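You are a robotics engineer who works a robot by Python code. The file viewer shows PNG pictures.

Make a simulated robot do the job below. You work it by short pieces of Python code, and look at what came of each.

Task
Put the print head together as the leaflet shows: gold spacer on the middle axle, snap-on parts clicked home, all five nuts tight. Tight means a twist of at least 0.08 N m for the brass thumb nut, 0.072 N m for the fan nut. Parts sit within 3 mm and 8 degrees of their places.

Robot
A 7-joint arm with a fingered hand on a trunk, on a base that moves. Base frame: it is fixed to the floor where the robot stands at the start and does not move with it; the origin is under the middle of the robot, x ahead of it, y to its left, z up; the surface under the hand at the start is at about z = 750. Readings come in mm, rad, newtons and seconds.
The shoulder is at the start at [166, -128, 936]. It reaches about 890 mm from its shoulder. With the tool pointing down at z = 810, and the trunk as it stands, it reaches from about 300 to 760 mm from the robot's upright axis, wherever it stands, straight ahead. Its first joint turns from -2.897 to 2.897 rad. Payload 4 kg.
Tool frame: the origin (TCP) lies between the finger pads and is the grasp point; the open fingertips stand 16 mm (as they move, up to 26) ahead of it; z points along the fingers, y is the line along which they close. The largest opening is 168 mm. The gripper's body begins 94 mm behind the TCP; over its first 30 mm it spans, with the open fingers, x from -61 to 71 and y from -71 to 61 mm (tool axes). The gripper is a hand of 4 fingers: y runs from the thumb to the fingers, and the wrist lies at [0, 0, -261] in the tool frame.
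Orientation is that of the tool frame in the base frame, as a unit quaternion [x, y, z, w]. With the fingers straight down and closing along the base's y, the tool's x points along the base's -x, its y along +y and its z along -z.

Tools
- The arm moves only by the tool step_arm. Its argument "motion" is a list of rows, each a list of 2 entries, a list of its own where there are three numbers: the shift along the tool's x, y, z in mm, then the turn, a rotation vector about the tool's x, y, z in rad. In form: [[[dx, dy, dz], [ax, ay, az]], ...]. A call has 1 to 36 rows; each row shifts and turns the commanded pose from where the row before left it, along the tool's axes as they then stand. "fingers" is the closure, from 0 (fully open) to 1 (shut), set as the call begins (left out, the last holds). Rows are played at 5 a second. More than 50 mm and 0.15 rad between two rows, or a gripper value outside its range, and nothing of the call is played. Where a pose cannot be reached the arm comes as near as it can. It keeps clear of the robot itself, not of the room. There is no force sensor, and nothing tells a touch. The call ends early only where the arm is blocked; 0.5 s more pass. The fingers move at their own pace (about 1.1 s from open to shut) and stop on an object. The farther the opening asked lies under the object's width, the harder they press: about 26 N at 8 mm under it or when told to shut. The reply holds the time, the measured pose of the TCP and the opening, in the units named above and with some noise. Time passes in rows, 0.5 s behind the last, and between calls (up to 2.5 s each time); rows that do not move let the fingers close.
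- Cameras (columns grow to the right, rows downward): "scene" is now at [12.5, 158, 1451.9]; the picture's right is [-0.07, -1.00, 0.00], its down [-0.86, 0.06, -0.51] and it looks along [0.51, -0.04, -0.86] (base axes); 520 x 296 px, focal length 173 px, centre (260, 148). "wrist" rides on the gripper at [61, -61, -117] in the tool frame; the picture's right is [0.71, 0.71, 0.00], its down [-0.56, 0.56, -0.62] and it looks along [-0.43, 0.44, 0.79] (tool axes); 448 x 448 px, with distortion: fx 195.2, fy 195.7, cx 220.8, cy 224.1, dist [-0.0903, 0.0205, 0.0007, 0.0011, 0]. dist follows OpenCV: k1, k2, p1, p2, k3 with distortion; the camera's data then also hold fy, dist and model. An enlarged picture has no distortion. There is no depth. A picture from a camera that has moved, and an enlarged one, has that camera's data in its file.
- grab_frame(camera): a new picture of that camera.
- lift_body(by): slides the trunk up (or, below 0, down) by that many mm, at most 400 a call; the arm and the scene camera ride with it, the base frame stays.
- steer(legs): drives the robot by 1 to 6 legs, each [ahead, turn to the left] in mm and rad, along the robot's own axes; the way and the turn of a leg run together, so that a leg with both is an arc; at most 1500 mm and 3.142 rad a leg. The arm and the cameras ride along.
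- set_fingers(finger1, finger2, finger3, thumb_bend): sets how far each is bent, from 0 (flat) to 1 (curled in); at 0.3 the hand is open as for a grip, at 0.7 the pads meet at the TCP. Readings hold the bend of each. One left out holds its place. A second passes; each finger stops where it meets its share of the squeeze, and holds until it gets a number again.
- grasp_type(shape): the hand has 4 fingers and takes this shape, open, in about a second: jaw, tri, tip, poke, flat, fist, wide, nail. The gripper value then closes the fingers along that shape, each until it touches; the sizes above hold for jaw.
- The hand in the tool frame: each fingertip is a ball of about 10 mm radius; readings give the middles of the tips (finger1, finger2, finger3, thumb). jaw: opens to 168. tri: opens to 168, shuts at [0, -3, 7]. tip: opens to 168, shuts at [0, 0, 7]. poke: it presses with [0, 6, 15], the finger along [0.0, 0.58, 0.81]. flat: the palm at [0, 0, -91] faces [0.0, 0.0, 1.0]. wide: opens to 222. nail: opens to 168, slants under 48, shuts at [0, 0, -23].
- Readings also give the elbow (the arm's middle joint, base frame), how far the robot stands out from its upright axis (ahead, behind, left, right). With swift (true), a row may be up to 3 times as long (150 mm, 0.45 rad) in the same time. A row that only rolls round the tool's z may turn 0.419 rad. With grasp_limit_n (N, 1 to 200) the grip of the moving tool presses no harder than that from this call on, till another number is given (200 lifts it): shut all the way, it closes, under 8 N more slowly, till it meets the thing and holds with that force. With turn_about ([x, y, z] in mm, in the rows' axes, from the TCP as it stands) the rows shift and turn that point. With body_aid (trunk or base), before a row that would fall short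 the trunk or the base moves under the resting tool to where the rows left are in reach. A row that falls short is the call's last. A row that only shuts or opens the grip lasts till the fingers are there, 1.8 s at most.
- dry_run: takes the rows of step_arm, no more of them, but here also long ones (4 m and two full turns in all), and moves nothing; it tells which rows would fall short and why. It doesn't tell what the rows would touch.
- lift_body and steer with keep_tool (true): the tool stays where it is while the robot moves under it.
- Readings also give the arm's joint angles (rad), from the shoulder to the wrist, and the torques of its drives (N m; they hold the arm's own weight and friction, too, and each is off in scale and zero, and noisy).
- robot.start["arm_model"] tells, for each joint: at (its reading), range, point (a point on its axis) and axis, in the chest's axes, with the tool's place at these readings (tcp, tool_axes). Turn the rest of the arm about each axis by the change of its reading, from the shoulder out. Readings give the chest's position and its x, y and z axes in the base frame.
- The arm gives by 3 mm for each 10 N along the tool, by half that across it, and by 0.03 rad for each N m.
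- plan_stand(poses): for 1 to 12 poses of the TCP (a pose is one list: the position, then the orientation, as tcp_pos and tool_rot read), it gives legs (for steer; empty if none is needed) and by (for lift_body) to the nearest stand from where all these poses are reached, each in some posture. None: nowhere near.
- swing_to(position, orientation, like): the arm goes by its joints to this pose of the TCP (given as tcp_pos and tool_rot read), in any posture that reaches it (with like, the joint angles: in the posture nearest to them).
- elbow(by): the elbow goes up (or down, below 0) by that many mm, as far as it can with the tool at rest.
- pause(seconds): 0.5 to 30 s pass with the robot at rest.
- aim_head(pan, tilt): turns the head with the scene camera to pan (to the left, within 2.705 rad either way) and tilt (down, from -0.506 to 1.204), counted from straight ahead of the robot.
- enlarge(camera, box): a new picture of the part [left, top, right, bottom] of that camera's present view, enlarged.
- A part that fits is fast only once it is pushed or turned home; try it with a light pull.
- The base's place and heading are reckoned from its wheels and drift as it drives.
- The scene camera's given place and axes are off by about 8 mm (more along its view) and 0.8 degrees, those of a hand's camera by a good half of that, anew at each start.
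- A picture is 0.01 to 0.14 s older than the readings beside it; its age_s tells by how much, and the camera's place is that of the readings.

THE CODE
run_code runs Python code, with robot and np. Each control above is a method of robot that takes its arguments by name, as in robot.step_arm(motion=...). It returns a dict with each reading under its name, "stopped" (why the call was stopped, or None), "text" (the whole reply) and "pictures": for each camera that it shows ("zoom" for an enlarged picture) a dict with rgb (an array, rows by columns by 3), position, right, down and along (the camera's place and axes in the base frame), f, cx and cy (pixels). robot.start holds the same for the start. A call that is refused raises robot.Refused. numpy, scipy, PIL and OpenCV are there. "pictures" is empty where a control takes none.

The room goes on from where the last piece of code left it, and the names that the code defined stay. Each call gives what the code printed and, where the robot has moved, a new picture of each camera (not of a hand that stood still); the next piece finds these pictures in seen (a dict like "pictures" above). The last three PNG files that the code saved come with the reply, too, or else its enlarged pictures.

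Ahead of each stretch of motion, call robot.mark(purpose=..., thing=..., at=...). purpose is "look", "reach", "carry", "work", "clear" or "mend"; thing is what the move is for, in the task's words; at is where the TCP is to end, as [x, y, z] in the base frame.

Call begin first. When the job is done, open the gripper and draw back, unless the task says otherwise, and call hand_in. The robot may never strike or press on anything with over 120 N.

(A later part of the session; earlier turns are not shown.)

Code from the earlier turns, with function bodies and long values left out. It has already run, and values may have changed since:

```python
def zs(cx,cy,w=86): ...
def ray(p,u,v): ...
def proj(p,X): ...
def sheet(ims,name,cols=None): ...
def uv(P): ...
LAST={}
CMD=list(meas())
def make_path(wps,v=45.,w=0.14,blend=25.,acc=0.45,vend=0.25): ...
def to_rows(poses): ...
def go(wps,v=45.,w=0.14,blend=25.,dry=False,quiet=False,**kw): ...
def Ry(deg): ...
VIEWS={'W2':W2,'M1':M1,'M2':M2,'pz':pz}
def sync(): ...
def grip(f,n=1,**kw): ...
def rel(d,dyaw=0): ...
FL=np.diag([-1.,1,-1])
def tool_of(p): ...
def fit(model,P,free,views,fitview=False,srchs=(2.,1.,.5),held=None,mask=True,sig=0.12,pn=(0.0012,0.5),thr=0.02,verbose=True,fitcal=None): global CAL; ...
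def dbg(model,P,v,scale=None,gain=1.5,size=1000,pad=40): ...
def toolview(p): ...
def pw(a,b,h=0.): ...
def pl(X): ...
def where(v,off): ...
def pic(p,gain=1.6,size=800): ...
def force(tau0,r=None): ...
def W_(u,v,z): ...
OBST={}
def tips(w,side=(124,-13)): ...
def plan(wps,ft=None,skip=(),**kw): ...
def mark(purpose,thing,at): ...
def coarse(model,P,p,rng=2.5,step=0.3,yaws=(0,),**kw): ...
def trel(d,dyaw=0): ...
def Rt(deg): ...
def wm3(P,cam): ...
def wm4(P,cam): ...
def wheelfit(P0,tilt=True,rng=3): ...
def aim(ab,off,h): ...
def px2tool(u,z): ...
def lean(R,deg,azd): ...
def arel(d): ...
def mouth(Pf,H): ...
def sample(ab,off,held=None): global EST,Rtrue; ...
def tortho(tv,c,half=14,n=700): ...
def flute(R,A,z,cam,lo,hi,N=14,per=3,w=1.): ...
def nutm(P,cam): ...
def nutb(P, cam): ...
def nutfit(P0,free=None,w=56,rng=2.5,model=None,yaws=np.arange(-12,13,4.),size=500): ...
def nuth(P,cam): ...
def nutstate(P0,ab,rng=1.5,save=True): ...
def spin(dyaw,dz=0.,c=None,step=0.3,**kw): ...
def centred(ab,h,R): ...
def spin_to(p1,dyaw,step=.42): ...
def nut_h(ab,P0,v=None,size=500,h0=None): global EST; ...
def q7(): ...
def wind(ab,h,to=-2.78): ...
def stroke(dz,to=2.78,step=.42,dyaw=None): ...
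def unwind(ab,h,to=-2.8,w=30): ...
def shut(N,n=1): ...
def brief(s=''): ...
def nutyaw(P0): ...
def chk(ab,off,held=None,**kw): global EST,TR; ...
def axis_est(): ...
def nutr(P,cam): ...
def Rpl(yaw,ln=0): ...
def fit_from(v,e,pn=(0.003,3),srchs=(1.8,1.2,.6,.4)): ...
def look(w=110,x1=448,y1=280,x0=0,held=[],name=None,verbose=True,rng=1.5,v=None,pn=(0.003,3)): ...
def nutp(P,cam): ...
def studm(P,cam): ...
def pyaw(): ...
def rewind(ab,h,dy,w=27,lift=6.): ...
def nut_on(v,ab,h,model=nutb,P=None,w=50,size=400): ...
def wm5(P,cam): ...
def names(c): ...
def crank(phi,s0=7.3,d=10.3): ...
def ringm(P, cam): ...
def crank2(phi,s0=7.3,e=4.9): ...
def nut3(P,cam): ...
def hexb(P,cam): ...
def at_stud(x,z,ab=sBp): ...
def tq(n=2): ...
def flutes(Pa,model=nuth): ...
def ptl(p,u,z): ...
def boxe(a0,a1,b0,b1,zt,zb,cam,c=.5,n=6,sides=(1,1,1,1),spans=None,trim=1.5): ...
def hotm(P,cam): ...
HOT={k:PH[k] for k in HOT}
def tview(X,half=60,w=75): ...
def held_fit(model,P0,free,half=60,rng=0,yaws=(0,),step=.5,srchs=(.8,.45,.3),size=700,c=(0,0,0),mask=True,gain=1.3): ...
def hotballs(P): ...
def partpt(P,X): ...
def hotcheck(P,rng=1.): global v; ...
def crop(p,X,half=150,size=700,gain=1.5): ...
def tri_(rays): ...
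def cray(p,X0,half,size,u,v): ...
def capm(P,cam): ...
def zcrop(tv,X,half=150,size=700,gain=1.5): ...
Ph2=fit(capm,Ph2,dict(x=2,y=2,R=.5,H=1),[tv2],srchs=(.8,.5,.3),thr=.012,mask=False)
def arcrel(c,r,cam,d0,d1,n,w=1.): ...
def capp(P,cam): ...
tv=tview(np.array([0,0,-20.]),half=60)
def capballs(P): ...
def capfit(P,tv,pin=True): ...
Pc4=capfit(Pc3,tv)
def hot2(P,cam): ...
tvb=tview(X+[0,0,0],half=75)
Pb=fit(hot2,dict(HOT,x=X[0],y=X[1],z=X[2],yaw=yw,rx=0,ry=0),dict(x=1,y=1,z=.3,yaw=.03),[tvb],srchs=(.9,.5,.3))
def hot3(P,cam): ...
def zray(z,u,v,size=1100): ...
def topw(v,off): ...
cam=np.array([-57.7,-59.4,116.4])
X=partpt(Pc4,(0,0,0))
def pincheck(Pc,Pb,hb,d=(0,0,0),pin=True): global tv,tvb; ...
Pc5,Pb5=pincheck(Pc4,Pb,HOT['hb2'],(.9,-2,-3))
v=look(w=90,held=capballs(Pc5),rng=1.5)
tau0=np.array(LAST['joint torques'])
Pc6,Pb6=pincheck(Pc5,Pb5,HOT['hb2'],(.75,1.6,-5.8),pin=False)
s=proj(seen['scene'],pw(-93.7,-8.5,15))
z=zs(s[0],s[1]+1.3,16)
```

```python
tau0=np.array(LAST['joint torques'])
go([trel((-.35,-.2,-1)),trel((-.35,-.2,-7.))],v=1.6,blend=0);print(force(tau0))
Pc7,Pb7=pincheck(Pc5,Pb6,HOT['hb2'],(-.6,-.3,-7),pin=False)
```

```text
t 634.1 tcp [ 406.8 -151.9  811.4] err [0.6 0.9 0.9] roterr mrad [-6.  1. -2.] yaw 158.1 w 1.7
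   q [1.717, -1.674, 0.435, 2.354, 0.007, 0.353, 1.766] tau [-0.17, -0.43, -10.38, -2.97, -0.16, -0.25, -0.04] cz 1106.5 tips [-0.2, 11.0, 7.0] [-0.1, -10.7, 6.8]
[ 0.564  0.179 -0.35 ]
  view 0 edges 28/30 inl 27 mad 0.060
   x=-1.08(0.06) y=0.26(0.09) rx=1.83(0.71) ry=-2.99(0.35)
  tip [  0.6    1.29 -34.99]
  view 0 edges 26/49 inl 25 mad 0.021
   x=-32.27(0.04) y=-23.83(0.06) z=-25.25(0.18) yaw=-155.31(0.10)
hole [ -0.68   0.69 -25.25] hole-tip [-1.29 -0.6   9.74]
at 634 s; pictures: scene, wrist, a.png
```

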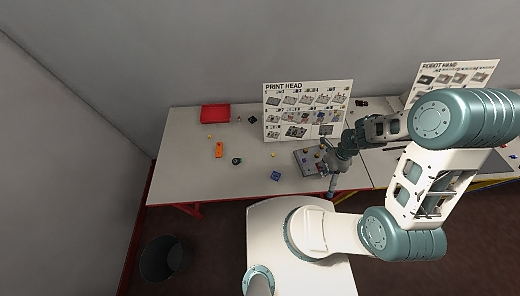

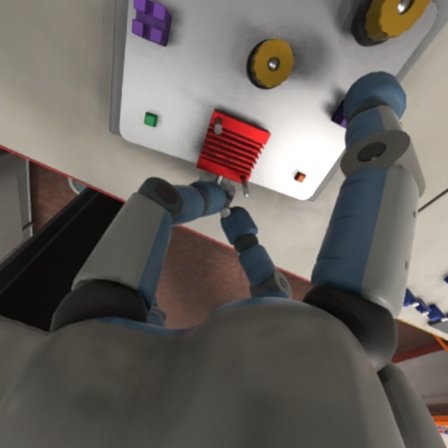

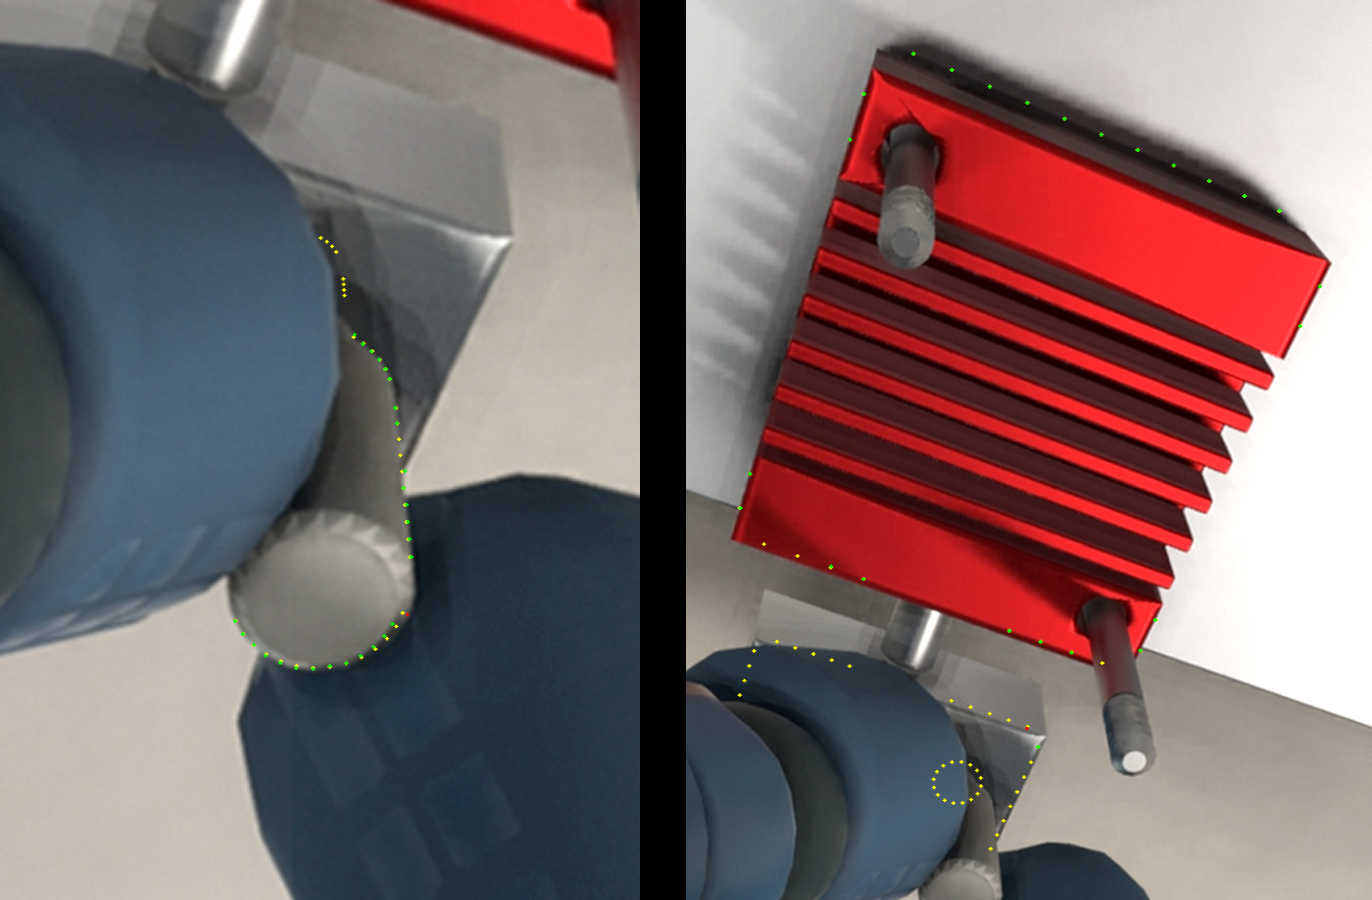

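```python
tau0=np.array(LAST['joint torques'])
go([trel((-.2,0,-4.6))],v=1.2,blend=0);print(force(tau0))
Pc8,Pb8=pincheck(Pc7,Pb7,HOT['hb2'],(-.2,0,-4.6),pin=False)
```

```text
t 635.4 tcp [ 406.8 -153.3  808.3] err [ 0.4 -0.5  2.4] roterr mrad [-6.  1. -2.] yaw 158.1 w 2.0
   q [1.716, -1.67, 0.447, 2.356, 0.007, 0.339, 1.765] tau [-0.21, -0.64, -10.24, -3.07, -0.27, -0.63, -0.04] cz 1106.6 tips [0.4, 11.6, 6.4] [-0.1, -10.7, 6.8]
[ 1.315  0.06  -2.577]
  view 0 edges 30/30 inl 29 mad 0.042
   x=-0.34(0.06) y=0.91(0.08) rx=0.92(0.63) ry=-1.74(0.32)
  tip [  0.65   1.43 -35.03]
  view 0 edges 28/49 inl 26 mad 0.013
   x=-32.04(0.04) y=-24.02(0.06) z=-21.16(0.17) yaw=-155.23(0.10)
hole [ -0.48   0.54 -21.16] hole-tip [-1.13 -0.89 13.88]
at 635 s; pictures: scene, wrist, a.png
```

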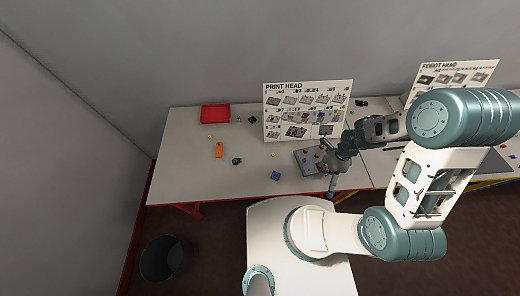

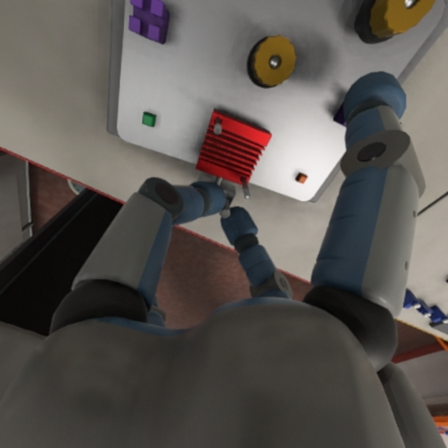

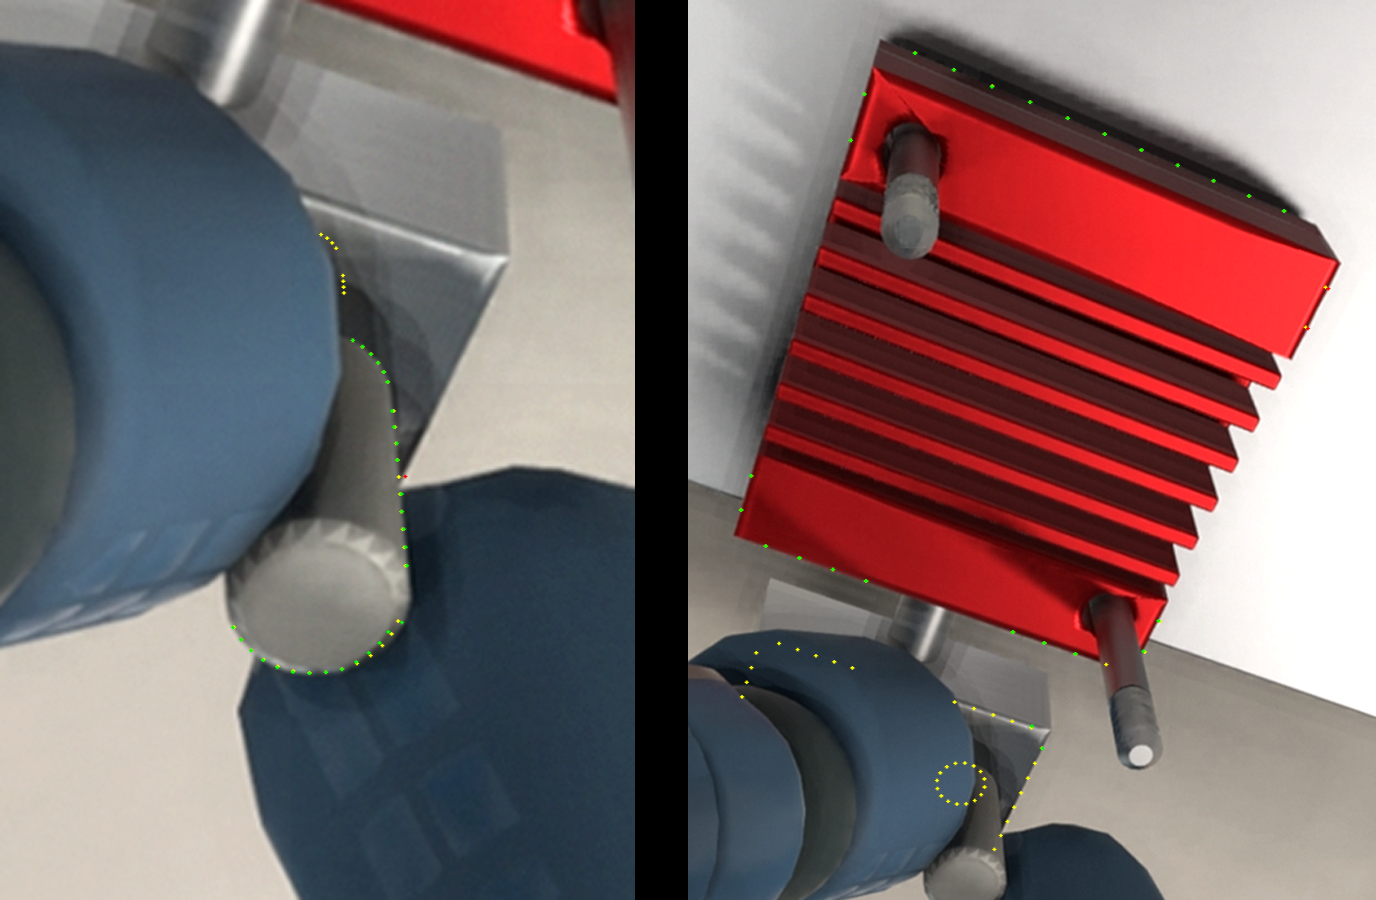

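```python
mark('clear','thermistor',CMD[0]+[0,0,35])
go([rel((0,0,2.))],v=2,quiet=True)
grip(1-26/168,1,grasp_limit_n=200)
go([rel((0,0,20.))],v=12)
v=look(w=80,rng=1.5,name='th9')
tv=toolview(v);t,R=tool_of(v);Rf=R@FL;X=Rf.T@(pw(-93.5,-8.6,34)-t)
Q=coarse(capm,dict(Pc8,x=X[0],y=X[1],z=X[2],rx=0,ry=0,pin=0),tv,rng=2,step=.4);Q=fit(capm,Q,dict(x=2,y=2,rx=.08,ry=.08),[tv],srchs=(.8,.5,.3),thr=.012,mask=False)
print(where(v,partpt(Q,(0,0,0))),where(v,partpt(Q,(0,0,-22))))
s=proj(seen['scene'],pw(-93.7,-8.5,15));z=zs(s[0],s[1]+1.3,16)
sheet([pic(z,1.6,1000),dbg(capm,Q,tv,size=800,pad=130)],'a.png')
```

```text
t 637.7 tcp [ 405.9 -152.   810.5] err [-0.5  0.8  2.6] roterr mrad [-6.  1. -2.] yaw 158.1 w 24.8
   q [1.716, -1.67, 0.445, 2.354, 0.005, 0.34, 1.763] tau [0.08, -0.43, -10.55, -2.56, -0.09, -0.11, -0.03] cz 1106.5 tips [0.2, 23.1, 7.3] [-0.9, -22.3, 7.3]
t 638.8 tcp [ 406.5 -150.7  827.7] err [ 0.1  2.1 -0.2] roterr mrad [-6.  1. -2.] yaw 158.1 w 24.8
   q [1.712, -1.67, 0.368, 2.367, 0.007, 0.407, 1.768] tau [0.08, -0.11, -9.83, -2.85, -0.17, -0.04, -0.07] cz 1106.5 tips [0.2, 23.1, 7.3] [-0.9, -22.3, 7.3]
view 0 edges 124/194 inl 111 mad 0.055 d [ 1.5 -2.6 -1.6] [-0.12 -1.36 -1.29] sd [0.17 0.25 0.15] | starts [111, 111, 68, 111, 111]
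  tool in plate [-92.94  -6.49  54.94] tilt mrad [-0.1 -1.8] yaw 154.83 true-read [1.7 1.  1.1] true-CMD [1.8 3.1 1. ]
  view 0 edges 43/44 inl 39 mad 0.043
   x=-1.99(0.06) y=1.48(0.06) rx=1.07(0.29) ry=-4.33(0.29)
[-91.777  -8.718  34.   ] [-93.458  -8.424  12.066]
at 639 s; pictures: scene, wrist, a.png
```

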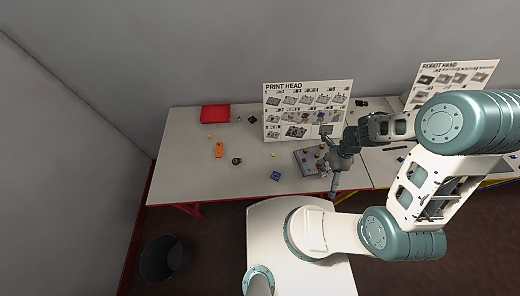

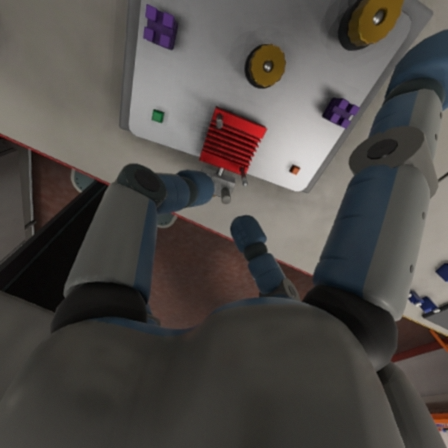

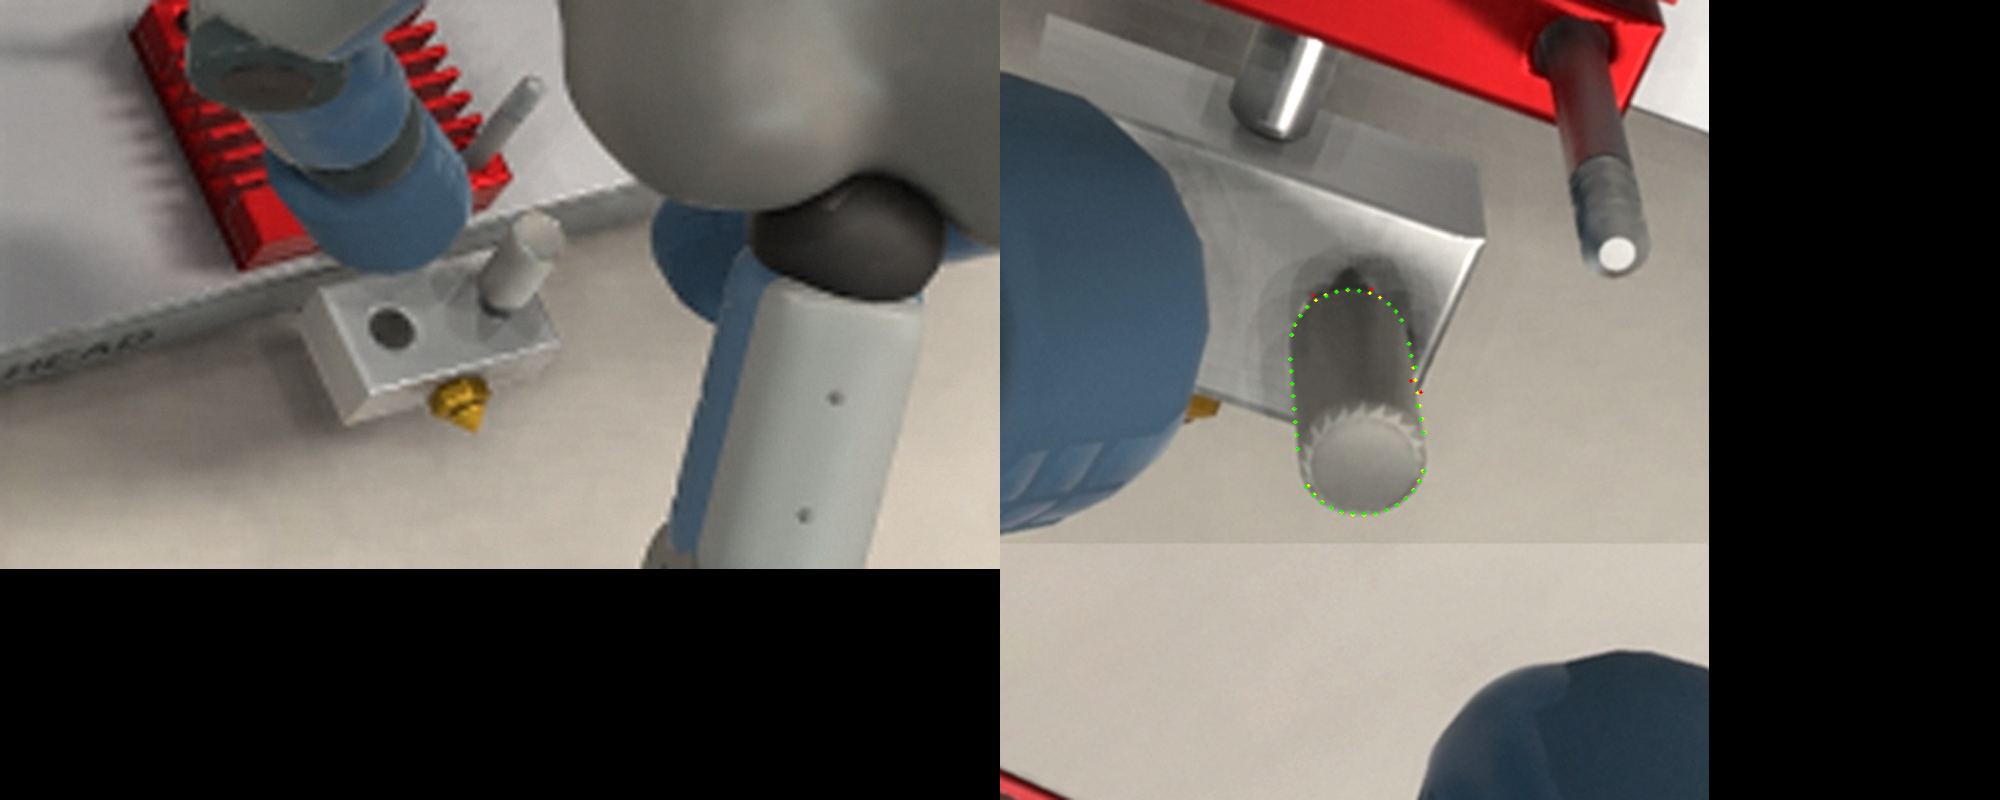

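```python
def zfix(z,pairs,size):
    """scene zoom with its pixel offset taken from known points"""
    d=np.mean([zray(z,*u,size=size)-proj(z,X)[:2] for u,X in pairs],0);q=dict(z);q['cx']=z['cx']+d[0];q['cy']=z['cy']+d[1];return q
zf=zfix(z,[((392,329),pw(-93.5,8.6,12.1))],1000)
o1,d1=ray(zf,*zray(z,539,236,1000));t,R=tool_of(v);o2=t+R@FL@cam;d2=t+R@FL@partpt(Q,(0,0,0))-o2
X,e=tri_([(o1,d1/np.linalg.norm(d1)),(o2,d2/np.linalg.norm(d2))]);print(pl(X),e)
ims=[pic(zs(x,y,w),1.3,900) for x,y,w in ((296,136,16),(308,120,14),(337,117,14),(286,119,14))];sheet(ims,'a.png',2)
pic(VIEWS['th9'],1.2,1500).save('b.png')
```

```text
[-92.059  -8.83   33.487] [0.01, 0.01]
at 639 s; pictures: a.png, b.png
```

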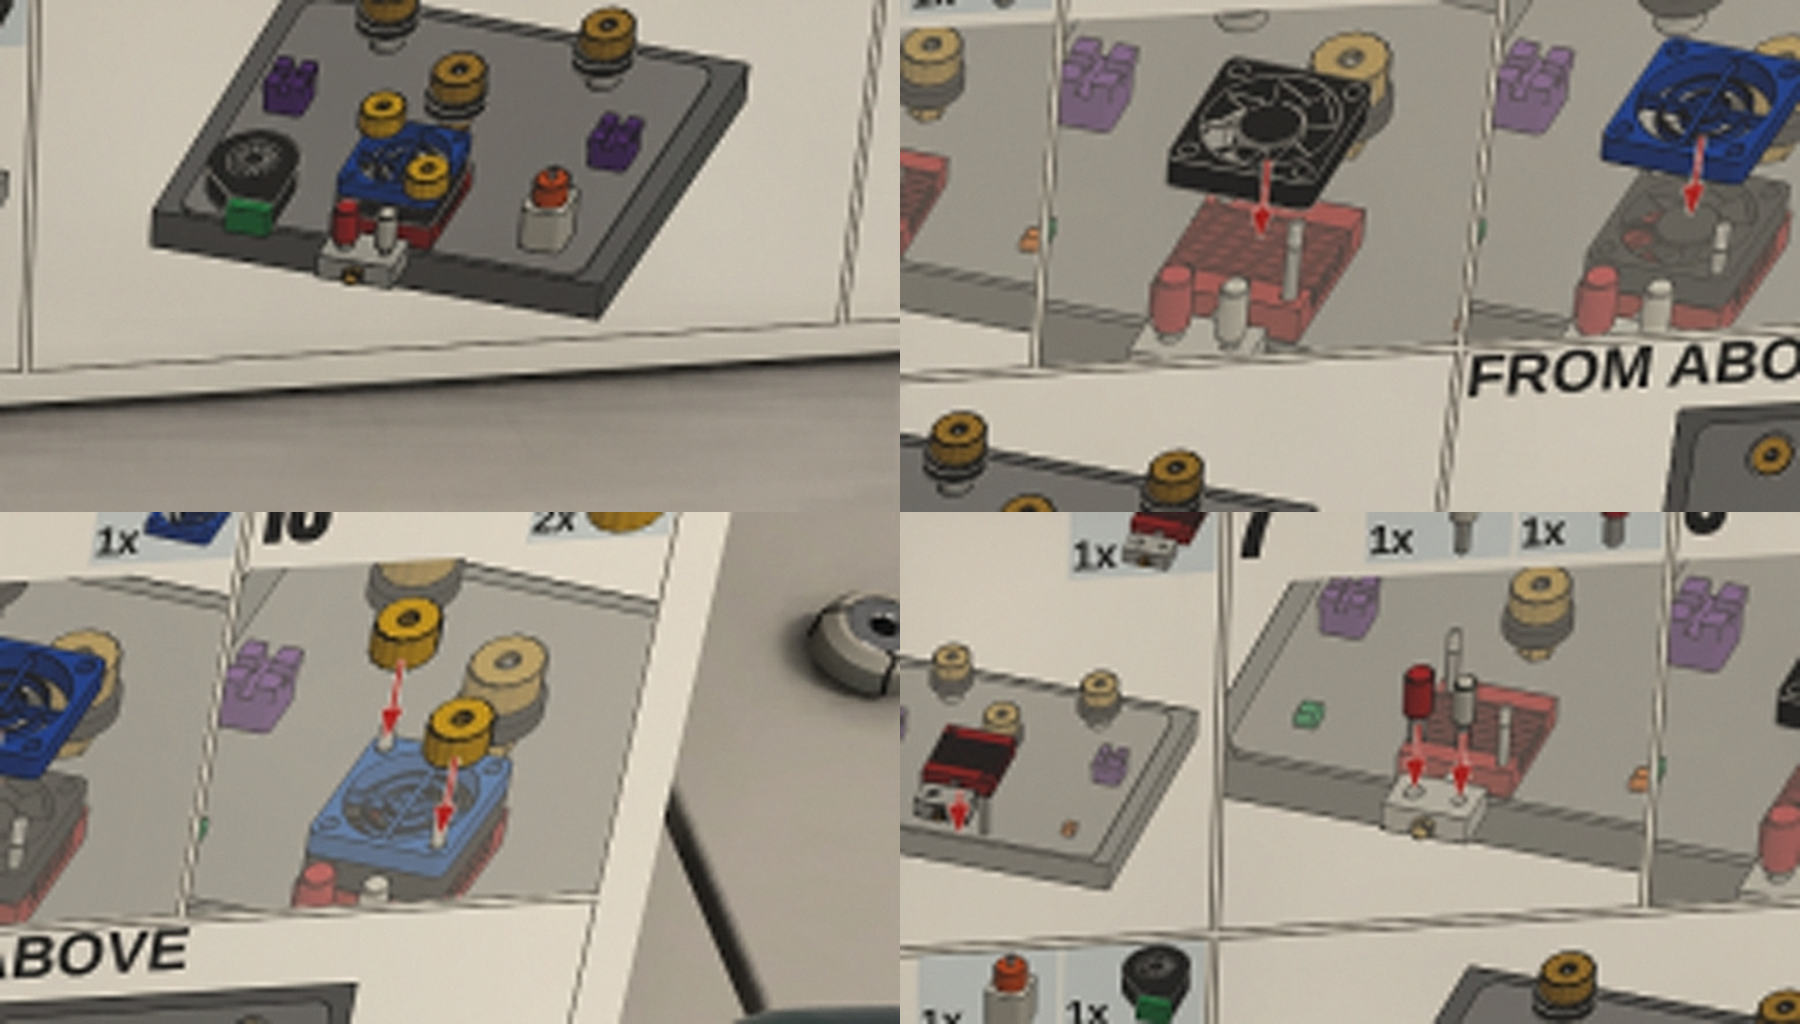

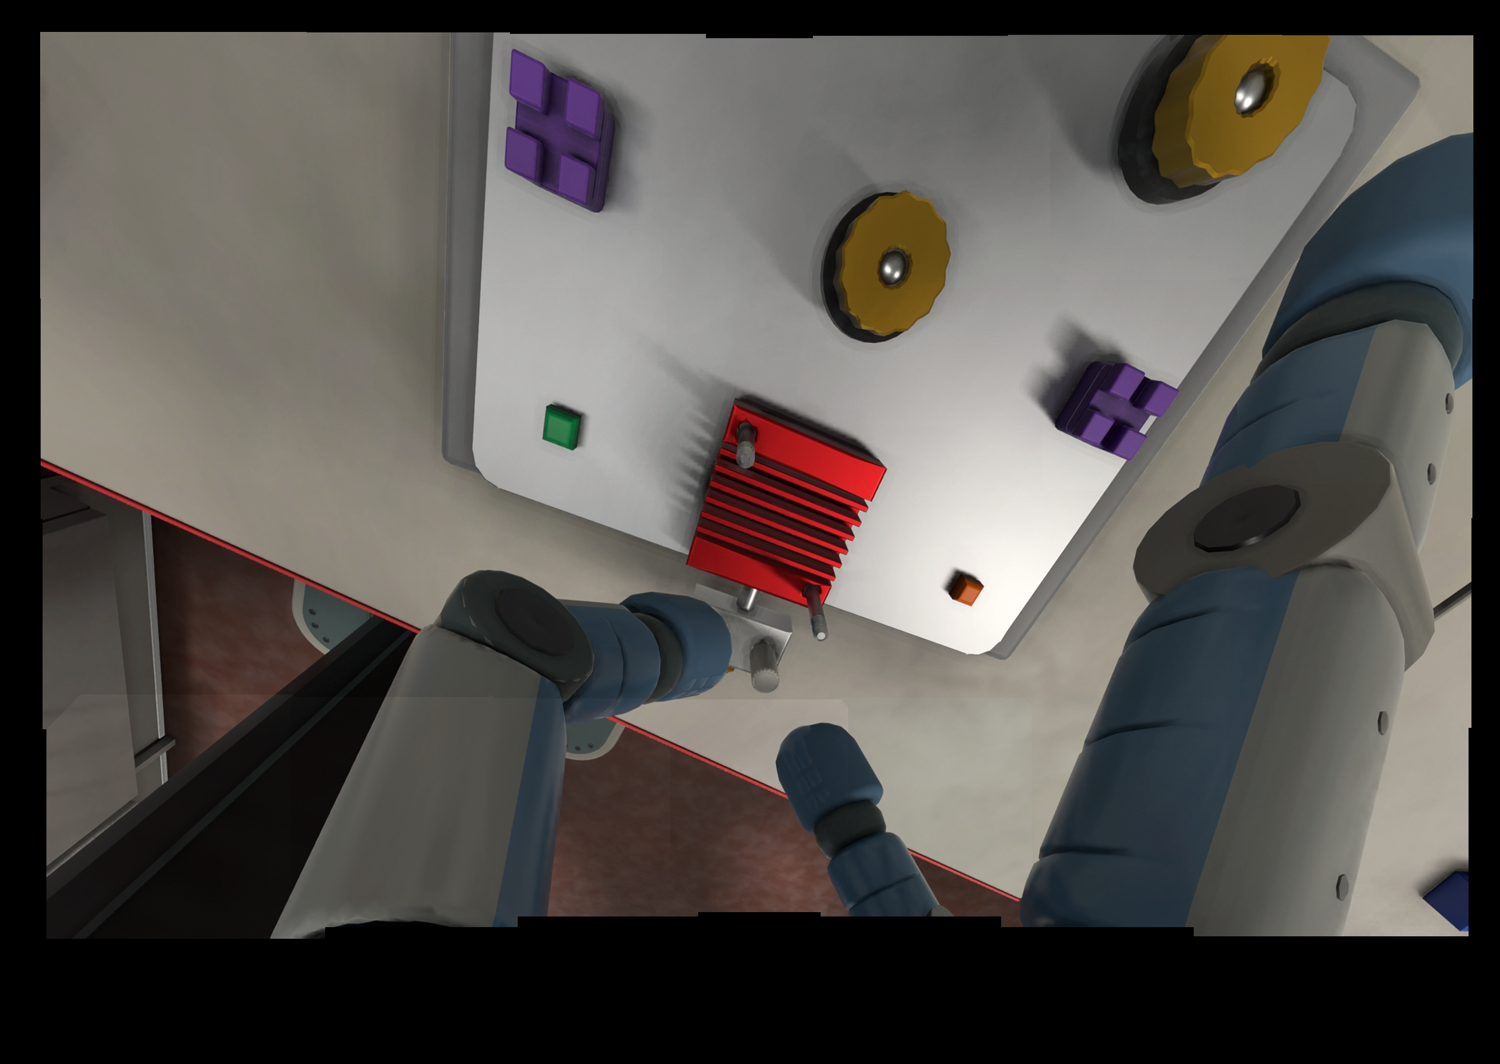

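```python
OBST['therm']=(*pw(-92.5,-8.7)[:2],4.1,808)
pth=np.array([674.2,326.8,788.3+24]);Rh=Rt(-79)
wps=[rel((-2,8,22)),(np.array([430,0,865.]),Ry(-170)),(np.array([560,220,860.]),Ry(-115)),(pth+[-6,-8,22],Rh),(pth,Rh)]
c,_=plan(wps,ft=tips(30),blend=28)
if min(x[0] for k,x in c.items() if k!='ik')>4:
    mark('reach','heater cartridge',pth-[0,0,24]);go(wps,v=45,blend=28,fingers=1-32/168)
    tv=tview(np.array([0,0,-35.]),half=80);VIEWS['h1']=tv
    Ph3=coarse(capm,dict(Ph2,x=.5,y=0,z=-27.2),tv,rng=4,step=.5);Ph3=fit(capm,Ph3,dict(x=2,y=2,R=.5,H=1),[tv],srchs=(.8,.5,.3),thr=.012,mask=False)
    dbg(capm,Ph3,tv,size=900,pad=150).save('a.png')
```

```text
clear {'ik': (-0.0, 51), 'arm-leaf': (237.4, 44), 'hand-leaf': (94.3, 47), 'wall': (257.4, 51), 'table': (42.8, 51)} q [ 0.4  -1.33  1.02  1.18 -0.    0.94  0.74]
t 639.9 tcp [ 409.9 -102.5  855.8] err [-264.3 -429.3   43.5] roterr mrad [   -5.    -5. -1854.] yaw 166.8 w 31.9
   q [1.721, -1.861, 0.267, 2.365, 0.009, 0.511, 1.798] tau [-0.18, -0.11, -9.04, -3.67, -0.15, -0.06, -0.04] cz 1105.3 tips [0.7, 26.4, 7.3] [-0.3, -25.8, 6.9]
  view 0 edges 8/44 inl 5 mad 0.151
   x=4.74(1.61) y=-4.31(1.29) R=5.06(0.49) H=18.76(1.00)
at 640 s; pictures: scene, wrist, a.png
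```

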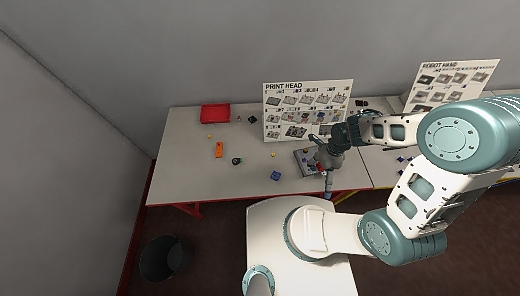

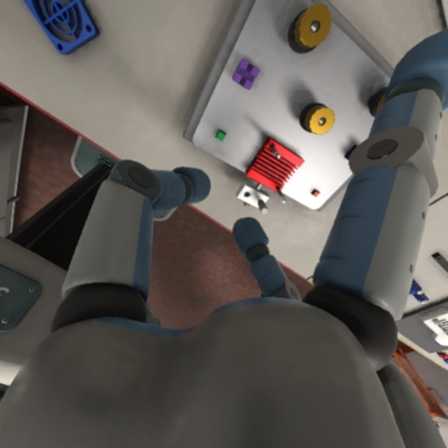

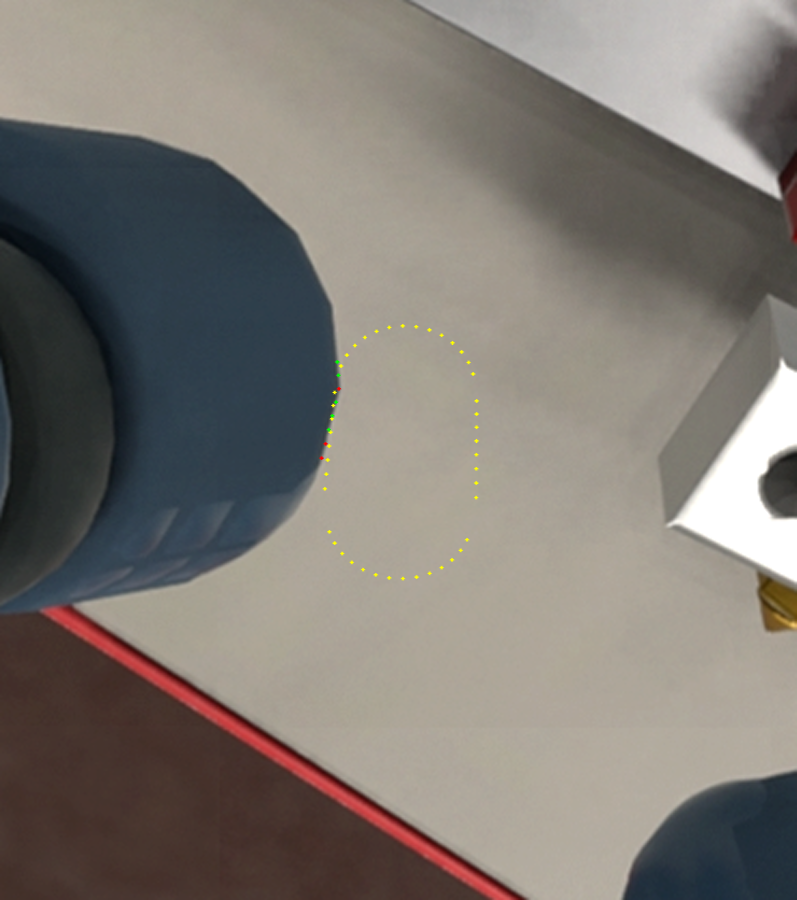

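```python
print(LAST['text']);print(robot.start['arm_model'])
```

```text
time_s: 639.9
tcp_pos: [409.9, -102.5, 855.8]
tool_rot: [0.993, -0.115, 0.0, 0.003]
grip_width: 31.9
shape: tip
bend: [0.04, 0.62, 0.05, 0.63]
fingertips: [[124.2, 0.1, -13.6], [0.7, 26.4, 7.3], [-123.8, 0.1, -13.7], [-0.3, -25.8, 6.9]]
joint angles: [1.721, -1.861, 0.267, 2.365, 0.009, 0.511, 1.798]
joint torques: [-0.18, -0.11, -9.04, -3.67, -0.15, -0.06, -0.04]
elbow: [240.8, -99.4, 1348.9]
out of reach, approached as far as the arm can: row 3 (row 3: the arm would meet the robot's body; short by 29.0 mm and 0.105 rad)
joints allow a turn about the tool's z of: [0.0, -2.618]
trunk travel left (down, up): [-590.0, 0.0]
robot x, y, heading: [124.4, 65.8, -0.14]
stands out: [445.0, 255.0, 267.0, 267.0]
chest position: [124.2, 67.7, 1105.3]
chest axes: [[0.99, -0.1407, 0.0002], [0.1407, 0.99, -0.0001], [-0.0002, 0.0001, 1.0]]
head pan, tilt: [-0.07, 1.037]
{'at': [0.88122, -1.1685, -0.39375, 2.0916, 0.0075, 1.44356, -1.29102], 'range': [[-2.86234, 2.86234], [-2.35619, 2.35619], [-1.46608, 2.05949], [0.03491, 2.56563], [-1.46608, 1.46608], [-2.00713, 2.00713], [-3.00197, 3.00197]], 'point': [[60.0, 0.0, -159.7], [165.6, -128.1, -79.7], [165.6, -128.1, 0.1], [101.0, -147.2, 256.1], [306.6, -86.4, 264.9], [378.0, -65.9, 255.4], [378.0, -66.0, 185.4]], 'axis': [[0.0, 0.0, -1.0], [0.0, 0.0, -1.0], [-0.2834, 0.959, 0.0], [-0.2834, 0.959, 0.0], [-0.1216, -0.0359, -0.9919], [-0.2762, 0.9611, -0.001], [0.0003, -0.0009, -1.0]], 'slides': [False, False, False, False, False, False, False], 'tcp': [378.0, -66.1, -5.4], 'tool_axes': [[-1.0, 0.0, -0.0003], [0.0, 1.0, -0.0009], [0.0003, -0.0009, -1.0]]}
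at 640 s; pictures: none, as the robot has not moved
```

```python
sync()
wps=[(np.array([470,-20,868.]),Ry(-178)),(np.array([570,210,860.]),Ry(-120)),(pth+[-6,-8,22],Rh),(pth,Rh)]
c,_=plan(wps,ft=tips(30),blend=28);go(wps,v=45,blend=28,dry=True)
```

```text
clear {'ik': (-0.0, 45), 'arm-leaf': (232.1, 36), 'hand-leaf': (87.1, 15), 'wall': (257.4, 45), 'table': (42.8, 45)} q [ 0.43 -1.36  1.04  1.14 -0.    0.96  0.74]
16 would fall short: row 1, 2, 3, 4, 5 (row 1: the arm would meet the robot's body; short by 20.0 mm and 0.052 rad; another posture of the arm reaches the last pose; with body_aid the robot looks for a place from which the rows are in reach)
fingertips at the last pose, as now bent (base frame): [[669.0, 450.0, 827.0], [702.0, 328.0, 806.0], [682.0, 203.0, 826.0], [650.0, 325.0, 806.0]]
at 640 s; pictures: scene, wrist
```

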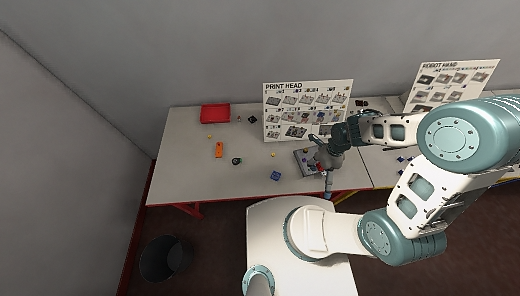

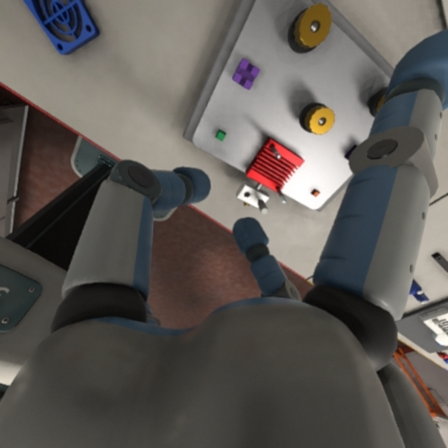

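```python
print(uv(CMD[0]))
for w0,y0,w1,y1 in (((470,-45,866),172,(520,60,868),200),((480,-45,866),180,(540,60,868),205),((490,-40,866),175,(550,80,868),205)):
    wps=[(W_(*w0),Rt(y0)),(W_(*w1),Rt(y1)),(np.array([590,230,858.]),Ry(-115)),(pth+[-6,-8,22],Rh),(pth,Rh)]
    c,_=plan(wps,ft=tips(30),blend=22);go(wps,v=45,blend=22,dry=True)
```

```text
[420.161 -44.745 855.8  ]
clear {'ik': (-0.0, 48), 'arm-leaf': (222.7, 28), 'hand-leaf': (55.8, 15), 'wall': (257.4, 48), 'table': (42.8, 48)} q [ 0.43 -1.36  1.04  1.14 -0.    0.96  0.74]
17 every row is in reach
fingertips at the last pose, as now bent (base frame): [[670.0, 450.0, 827.0], [702.0, 328.0, 806.0], [683.0, 203.0, 826.0], [650.0, 325.0, 806.0]]
clear {'ik': (-0.0, 49), 'arm-leaf': (216.0, 27), 'hand-leaf': (43.4, 16), 'wall': (257.4, 49), 'table': (42.8, 49)} q [ 0.43 -1.36  1.04  1.14 -0.    0.96  0.74]
17 every row is in reach
fingertips at the last pose, as now bent (base frame): [[670.0, 450.0, 826.0], [702.0, 328.0, 806.0], [682.0, 203.0, 826.0], [650.0, 325.0, 806.0]]
clear {'ik': (-0.0, 49), 'arm-leaf': (212.5, 26), 'hand-leaf': (34.8, 17), 'wall': (257.4, 49), 'table': (42.8, 49)} q [ 0.43 -1.36  1.04  1.14 -0.    0.96  0.74]
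17 every row is in reach
fingertips at the last pose, as now bent (base frame): [[669.0, 450.0, 826.0], [702.0, 328.0, 806.0], [682.0, 203.0, 826.0], [650.0, 325.0, 806.0]]
at 640 s; pictures: scene, wrist
```

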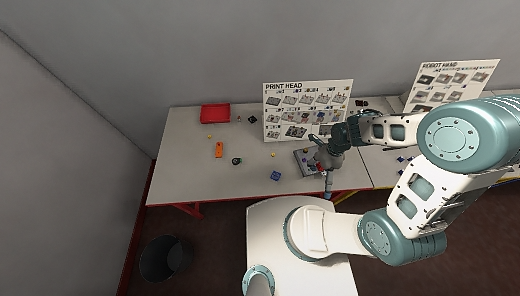

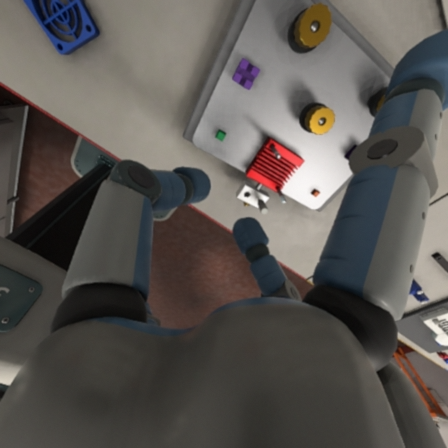

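```python
def gox(wps,ft,v=45,blend=25,minc=3,skip=(),**kw):
    c,_=plan(wps,ft=ft,blend=blend,skip=skip)
    poses=make_path(wps,v,kw.get('w',.14),blend);d=robot.dry_run(motion=to_rows(poses[::-1][::max(1,-(-len(poses)//36))][::-1]))
    if 'every row is in reach' not in d['text'] or min(x[0] for k,x in c.items() if k!='ik')<minc:
        print('NOT GOING',d['text']);return None
    r=go(wps,v=v,blend=blend,**kw)
    if 'out of reach' in r['text']: print(r['text']);sync();return None
    return r
wps=[(W_(470,-45,866),Rt(172)),(W_(520,60,868),Rt(200)),(np.array([590,230,858.]),Ry(-115)),(pth+[-6,-8,22],Rh),(pth,Rh)]
if gox(wps,tips(30),blend=22):
    tv=tview(np.array([0,0,-35.]),half=80);VIEWS['h1']=tv
    Ph3=coarse(capm,dict(Ph2,x=.5,y=0,z=-27.2),tv,rng=4,step=.5);Ph3=fit(capm,Ph3,dict(x=2,y=2,R=.5,H=1),[tv],srchs=(.8,.5,.3),thr=.012,mask=False)
    dbg(capm,Ph3,tv,size=900,pad=150).save('a.png')
```

```text
clear {'ik': (-0.0, 48), 'arm-leaf': (222.7, 28), 'hand-leaf': (55.8, 15), 'wall': (257.4, 48), 'table': (42.8, 48)} q [ 0.43 -1.36  1.04  1.14 -0.    0.96  0.74]
t 643.8 tcp [677.2 326.3 813.9] err [ 3.  -0.5  1.6] roterr mrad [1. 4. 2.] yaw -86.8 w 31.9
   q [0.408, -1.335, 1.026, 1.15, -0.003, 0.967, 0.735] tau [0.91, -1.03, -18.46, -4.86, 0.04, -0.16, -0.06] cz 1102.0 tips [0.7, 26.4, 7.3] [-0.3, -25.8, 6.9]
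  view 0 edges 43/44 inl 38 mad 0.055
   x=-2.52(0.05) y=-2.71(0.05) R=4.92(0.03) H=21.00(0.23)
at 644 s; pictures: scene, wrist, a.png
```

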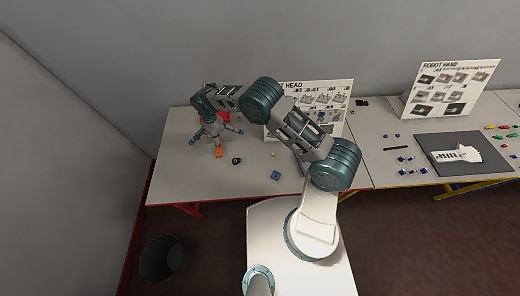

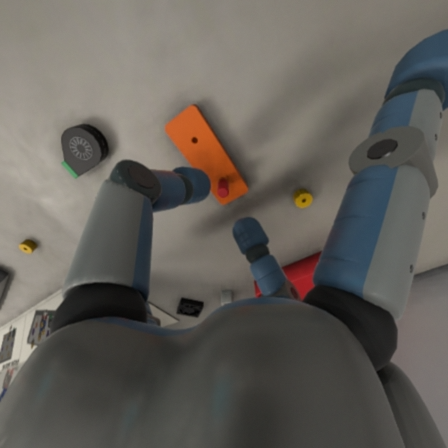

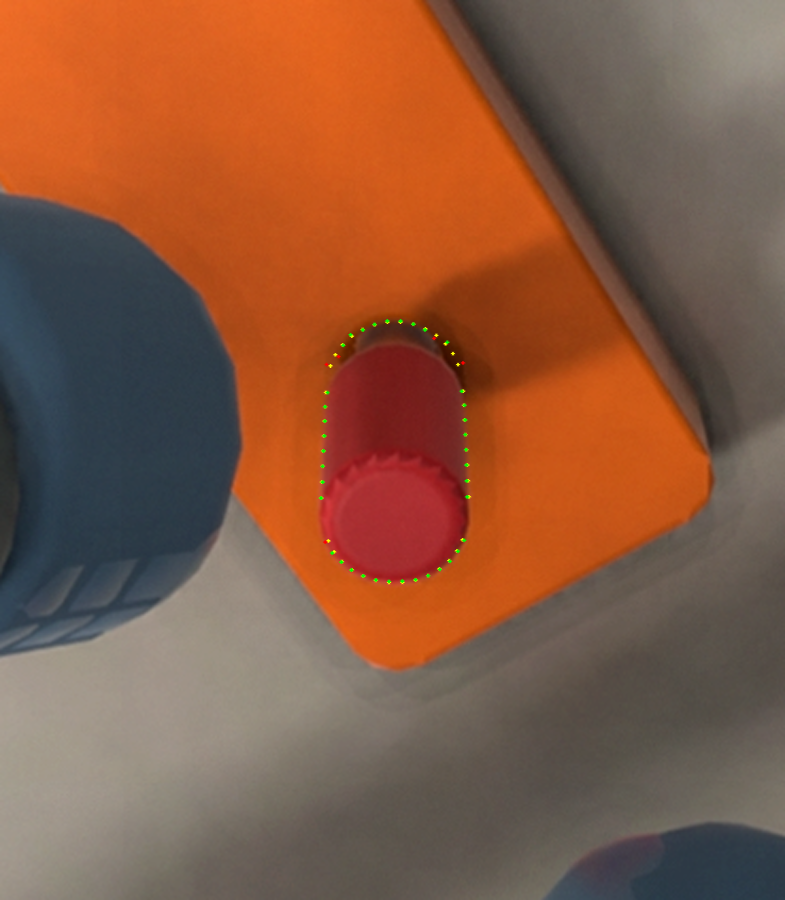

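```python
go([trel((-2.1,-2.05,-9)),trel((-2.1,-2.05,-26.3))],v=12,blend=4)
tv=tview(np.array([0,0,-15.]),half=80);VIEWS['h2']=tv
P0=dict(Ph2,x=.5,y=.3,z=-3.1,R=5.02,H=18.15,L=32.4,r=3)
Ph4=coarse(capm,P0,tv,rng=2.1,step=.3);Ph4=fit(capm,Ph4,dict(x=2,y=2,z=1.5),[tv],srchs=(.5,.3),thr=.012,mask=False)
dbg(capm,Ph4,tv,size=900,pad=100).save('a.png')
```

```text
t 644.8 tcp [673.6 328.2 787.2] err [ 1.6 -0.6  1.2] roterr mrad [1. 1. 1.] yaw -86.9 w 31.9
   q [0.429, -1.365, 1.112, 1.107, -0.002, 0.925, 0.744] tau [0.73, -0.93, -18.62, -4.71, -0.12, -0.14, -0.02] cz 1108.5 tips [0.7, 26.4, 7.3] [-0.3, -25.8, 6.9]
  view 0 edges 44/44 inl 35 mad 0.058
   x=0.24(0.20) y=1.43(0.22) z=-3.92(0.43)
at 645 s; pictures: scene, wrist, a.png
```

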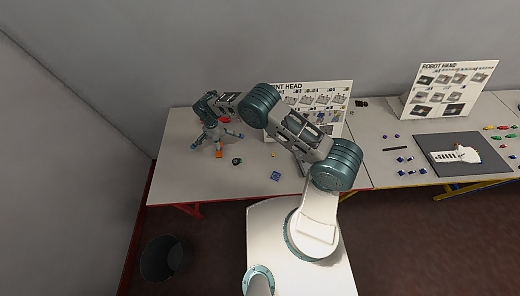

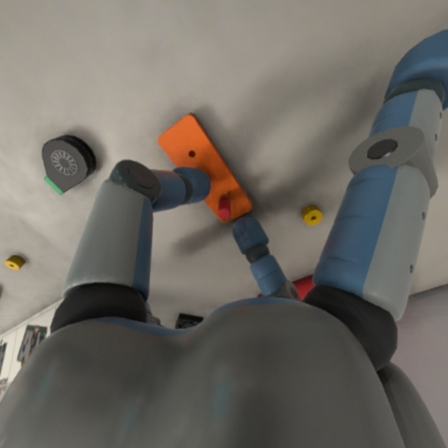

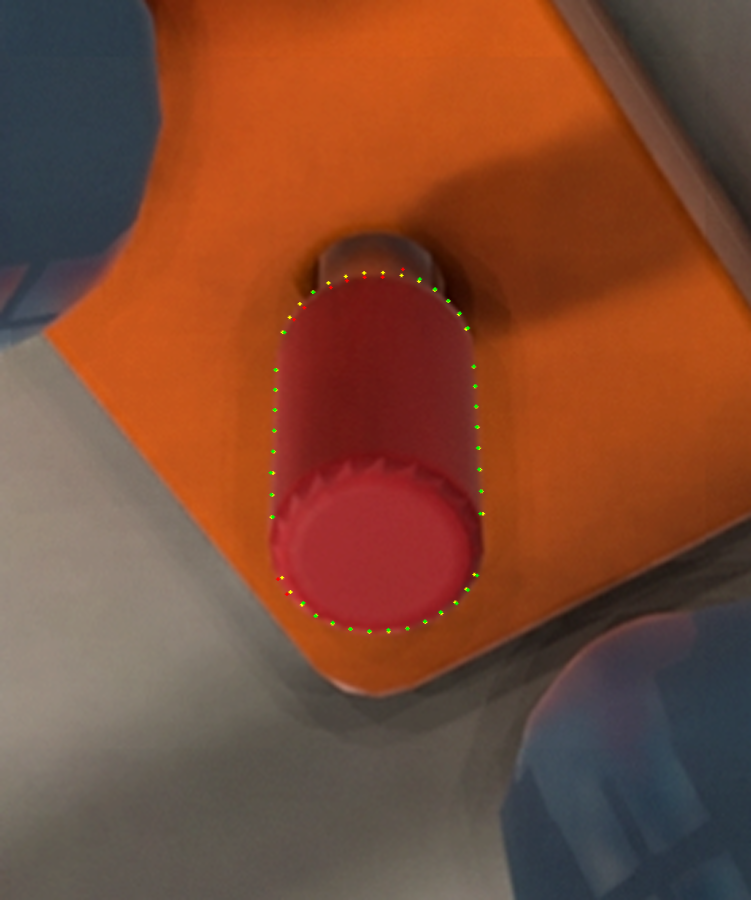

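```python
go([trel((-1.2,.7,0))],v=2)
tv=tview(np.array([0,0,-15.]),half=60)
P0=dict(Ph4,x=1,y=.2,z=-3.1)
Ph5=coarse(capm,P0,tv,rng=1.5,step=.3);Ph5=fit(capm,Ph5,dict(x=2,y=2,H=.5),[tv],srchs=(.5,.3),thr=.012,mask=False)
```

```text
t 645.7 tcp [675.8 329.7 787.3] err [ 3.1 -0.3  1.3] roterr mrad [1. 1. 1.] yaw -86.9 w 31.9
   q [0.421, -1.356, 1.115, 1.101, -0.003, 0.927, 0.745] tau [-0.25, -0.19, -18.31, -5.03, -0.03, 0.01, -0.03] cz 1108.4 tips [0.7, 26.4, 7.3] [-0.3, -25.8, 6.9]
  view 0 edges 44/44 inl 43 mad 0.072
   x=1.55(0.04) y=-0.18(0.04) H=17.58(0.14)
at 646 s; pictures: scene, wrist, 3057_zoom.png, 3058_zoom.png, 3059_zoom.png
```

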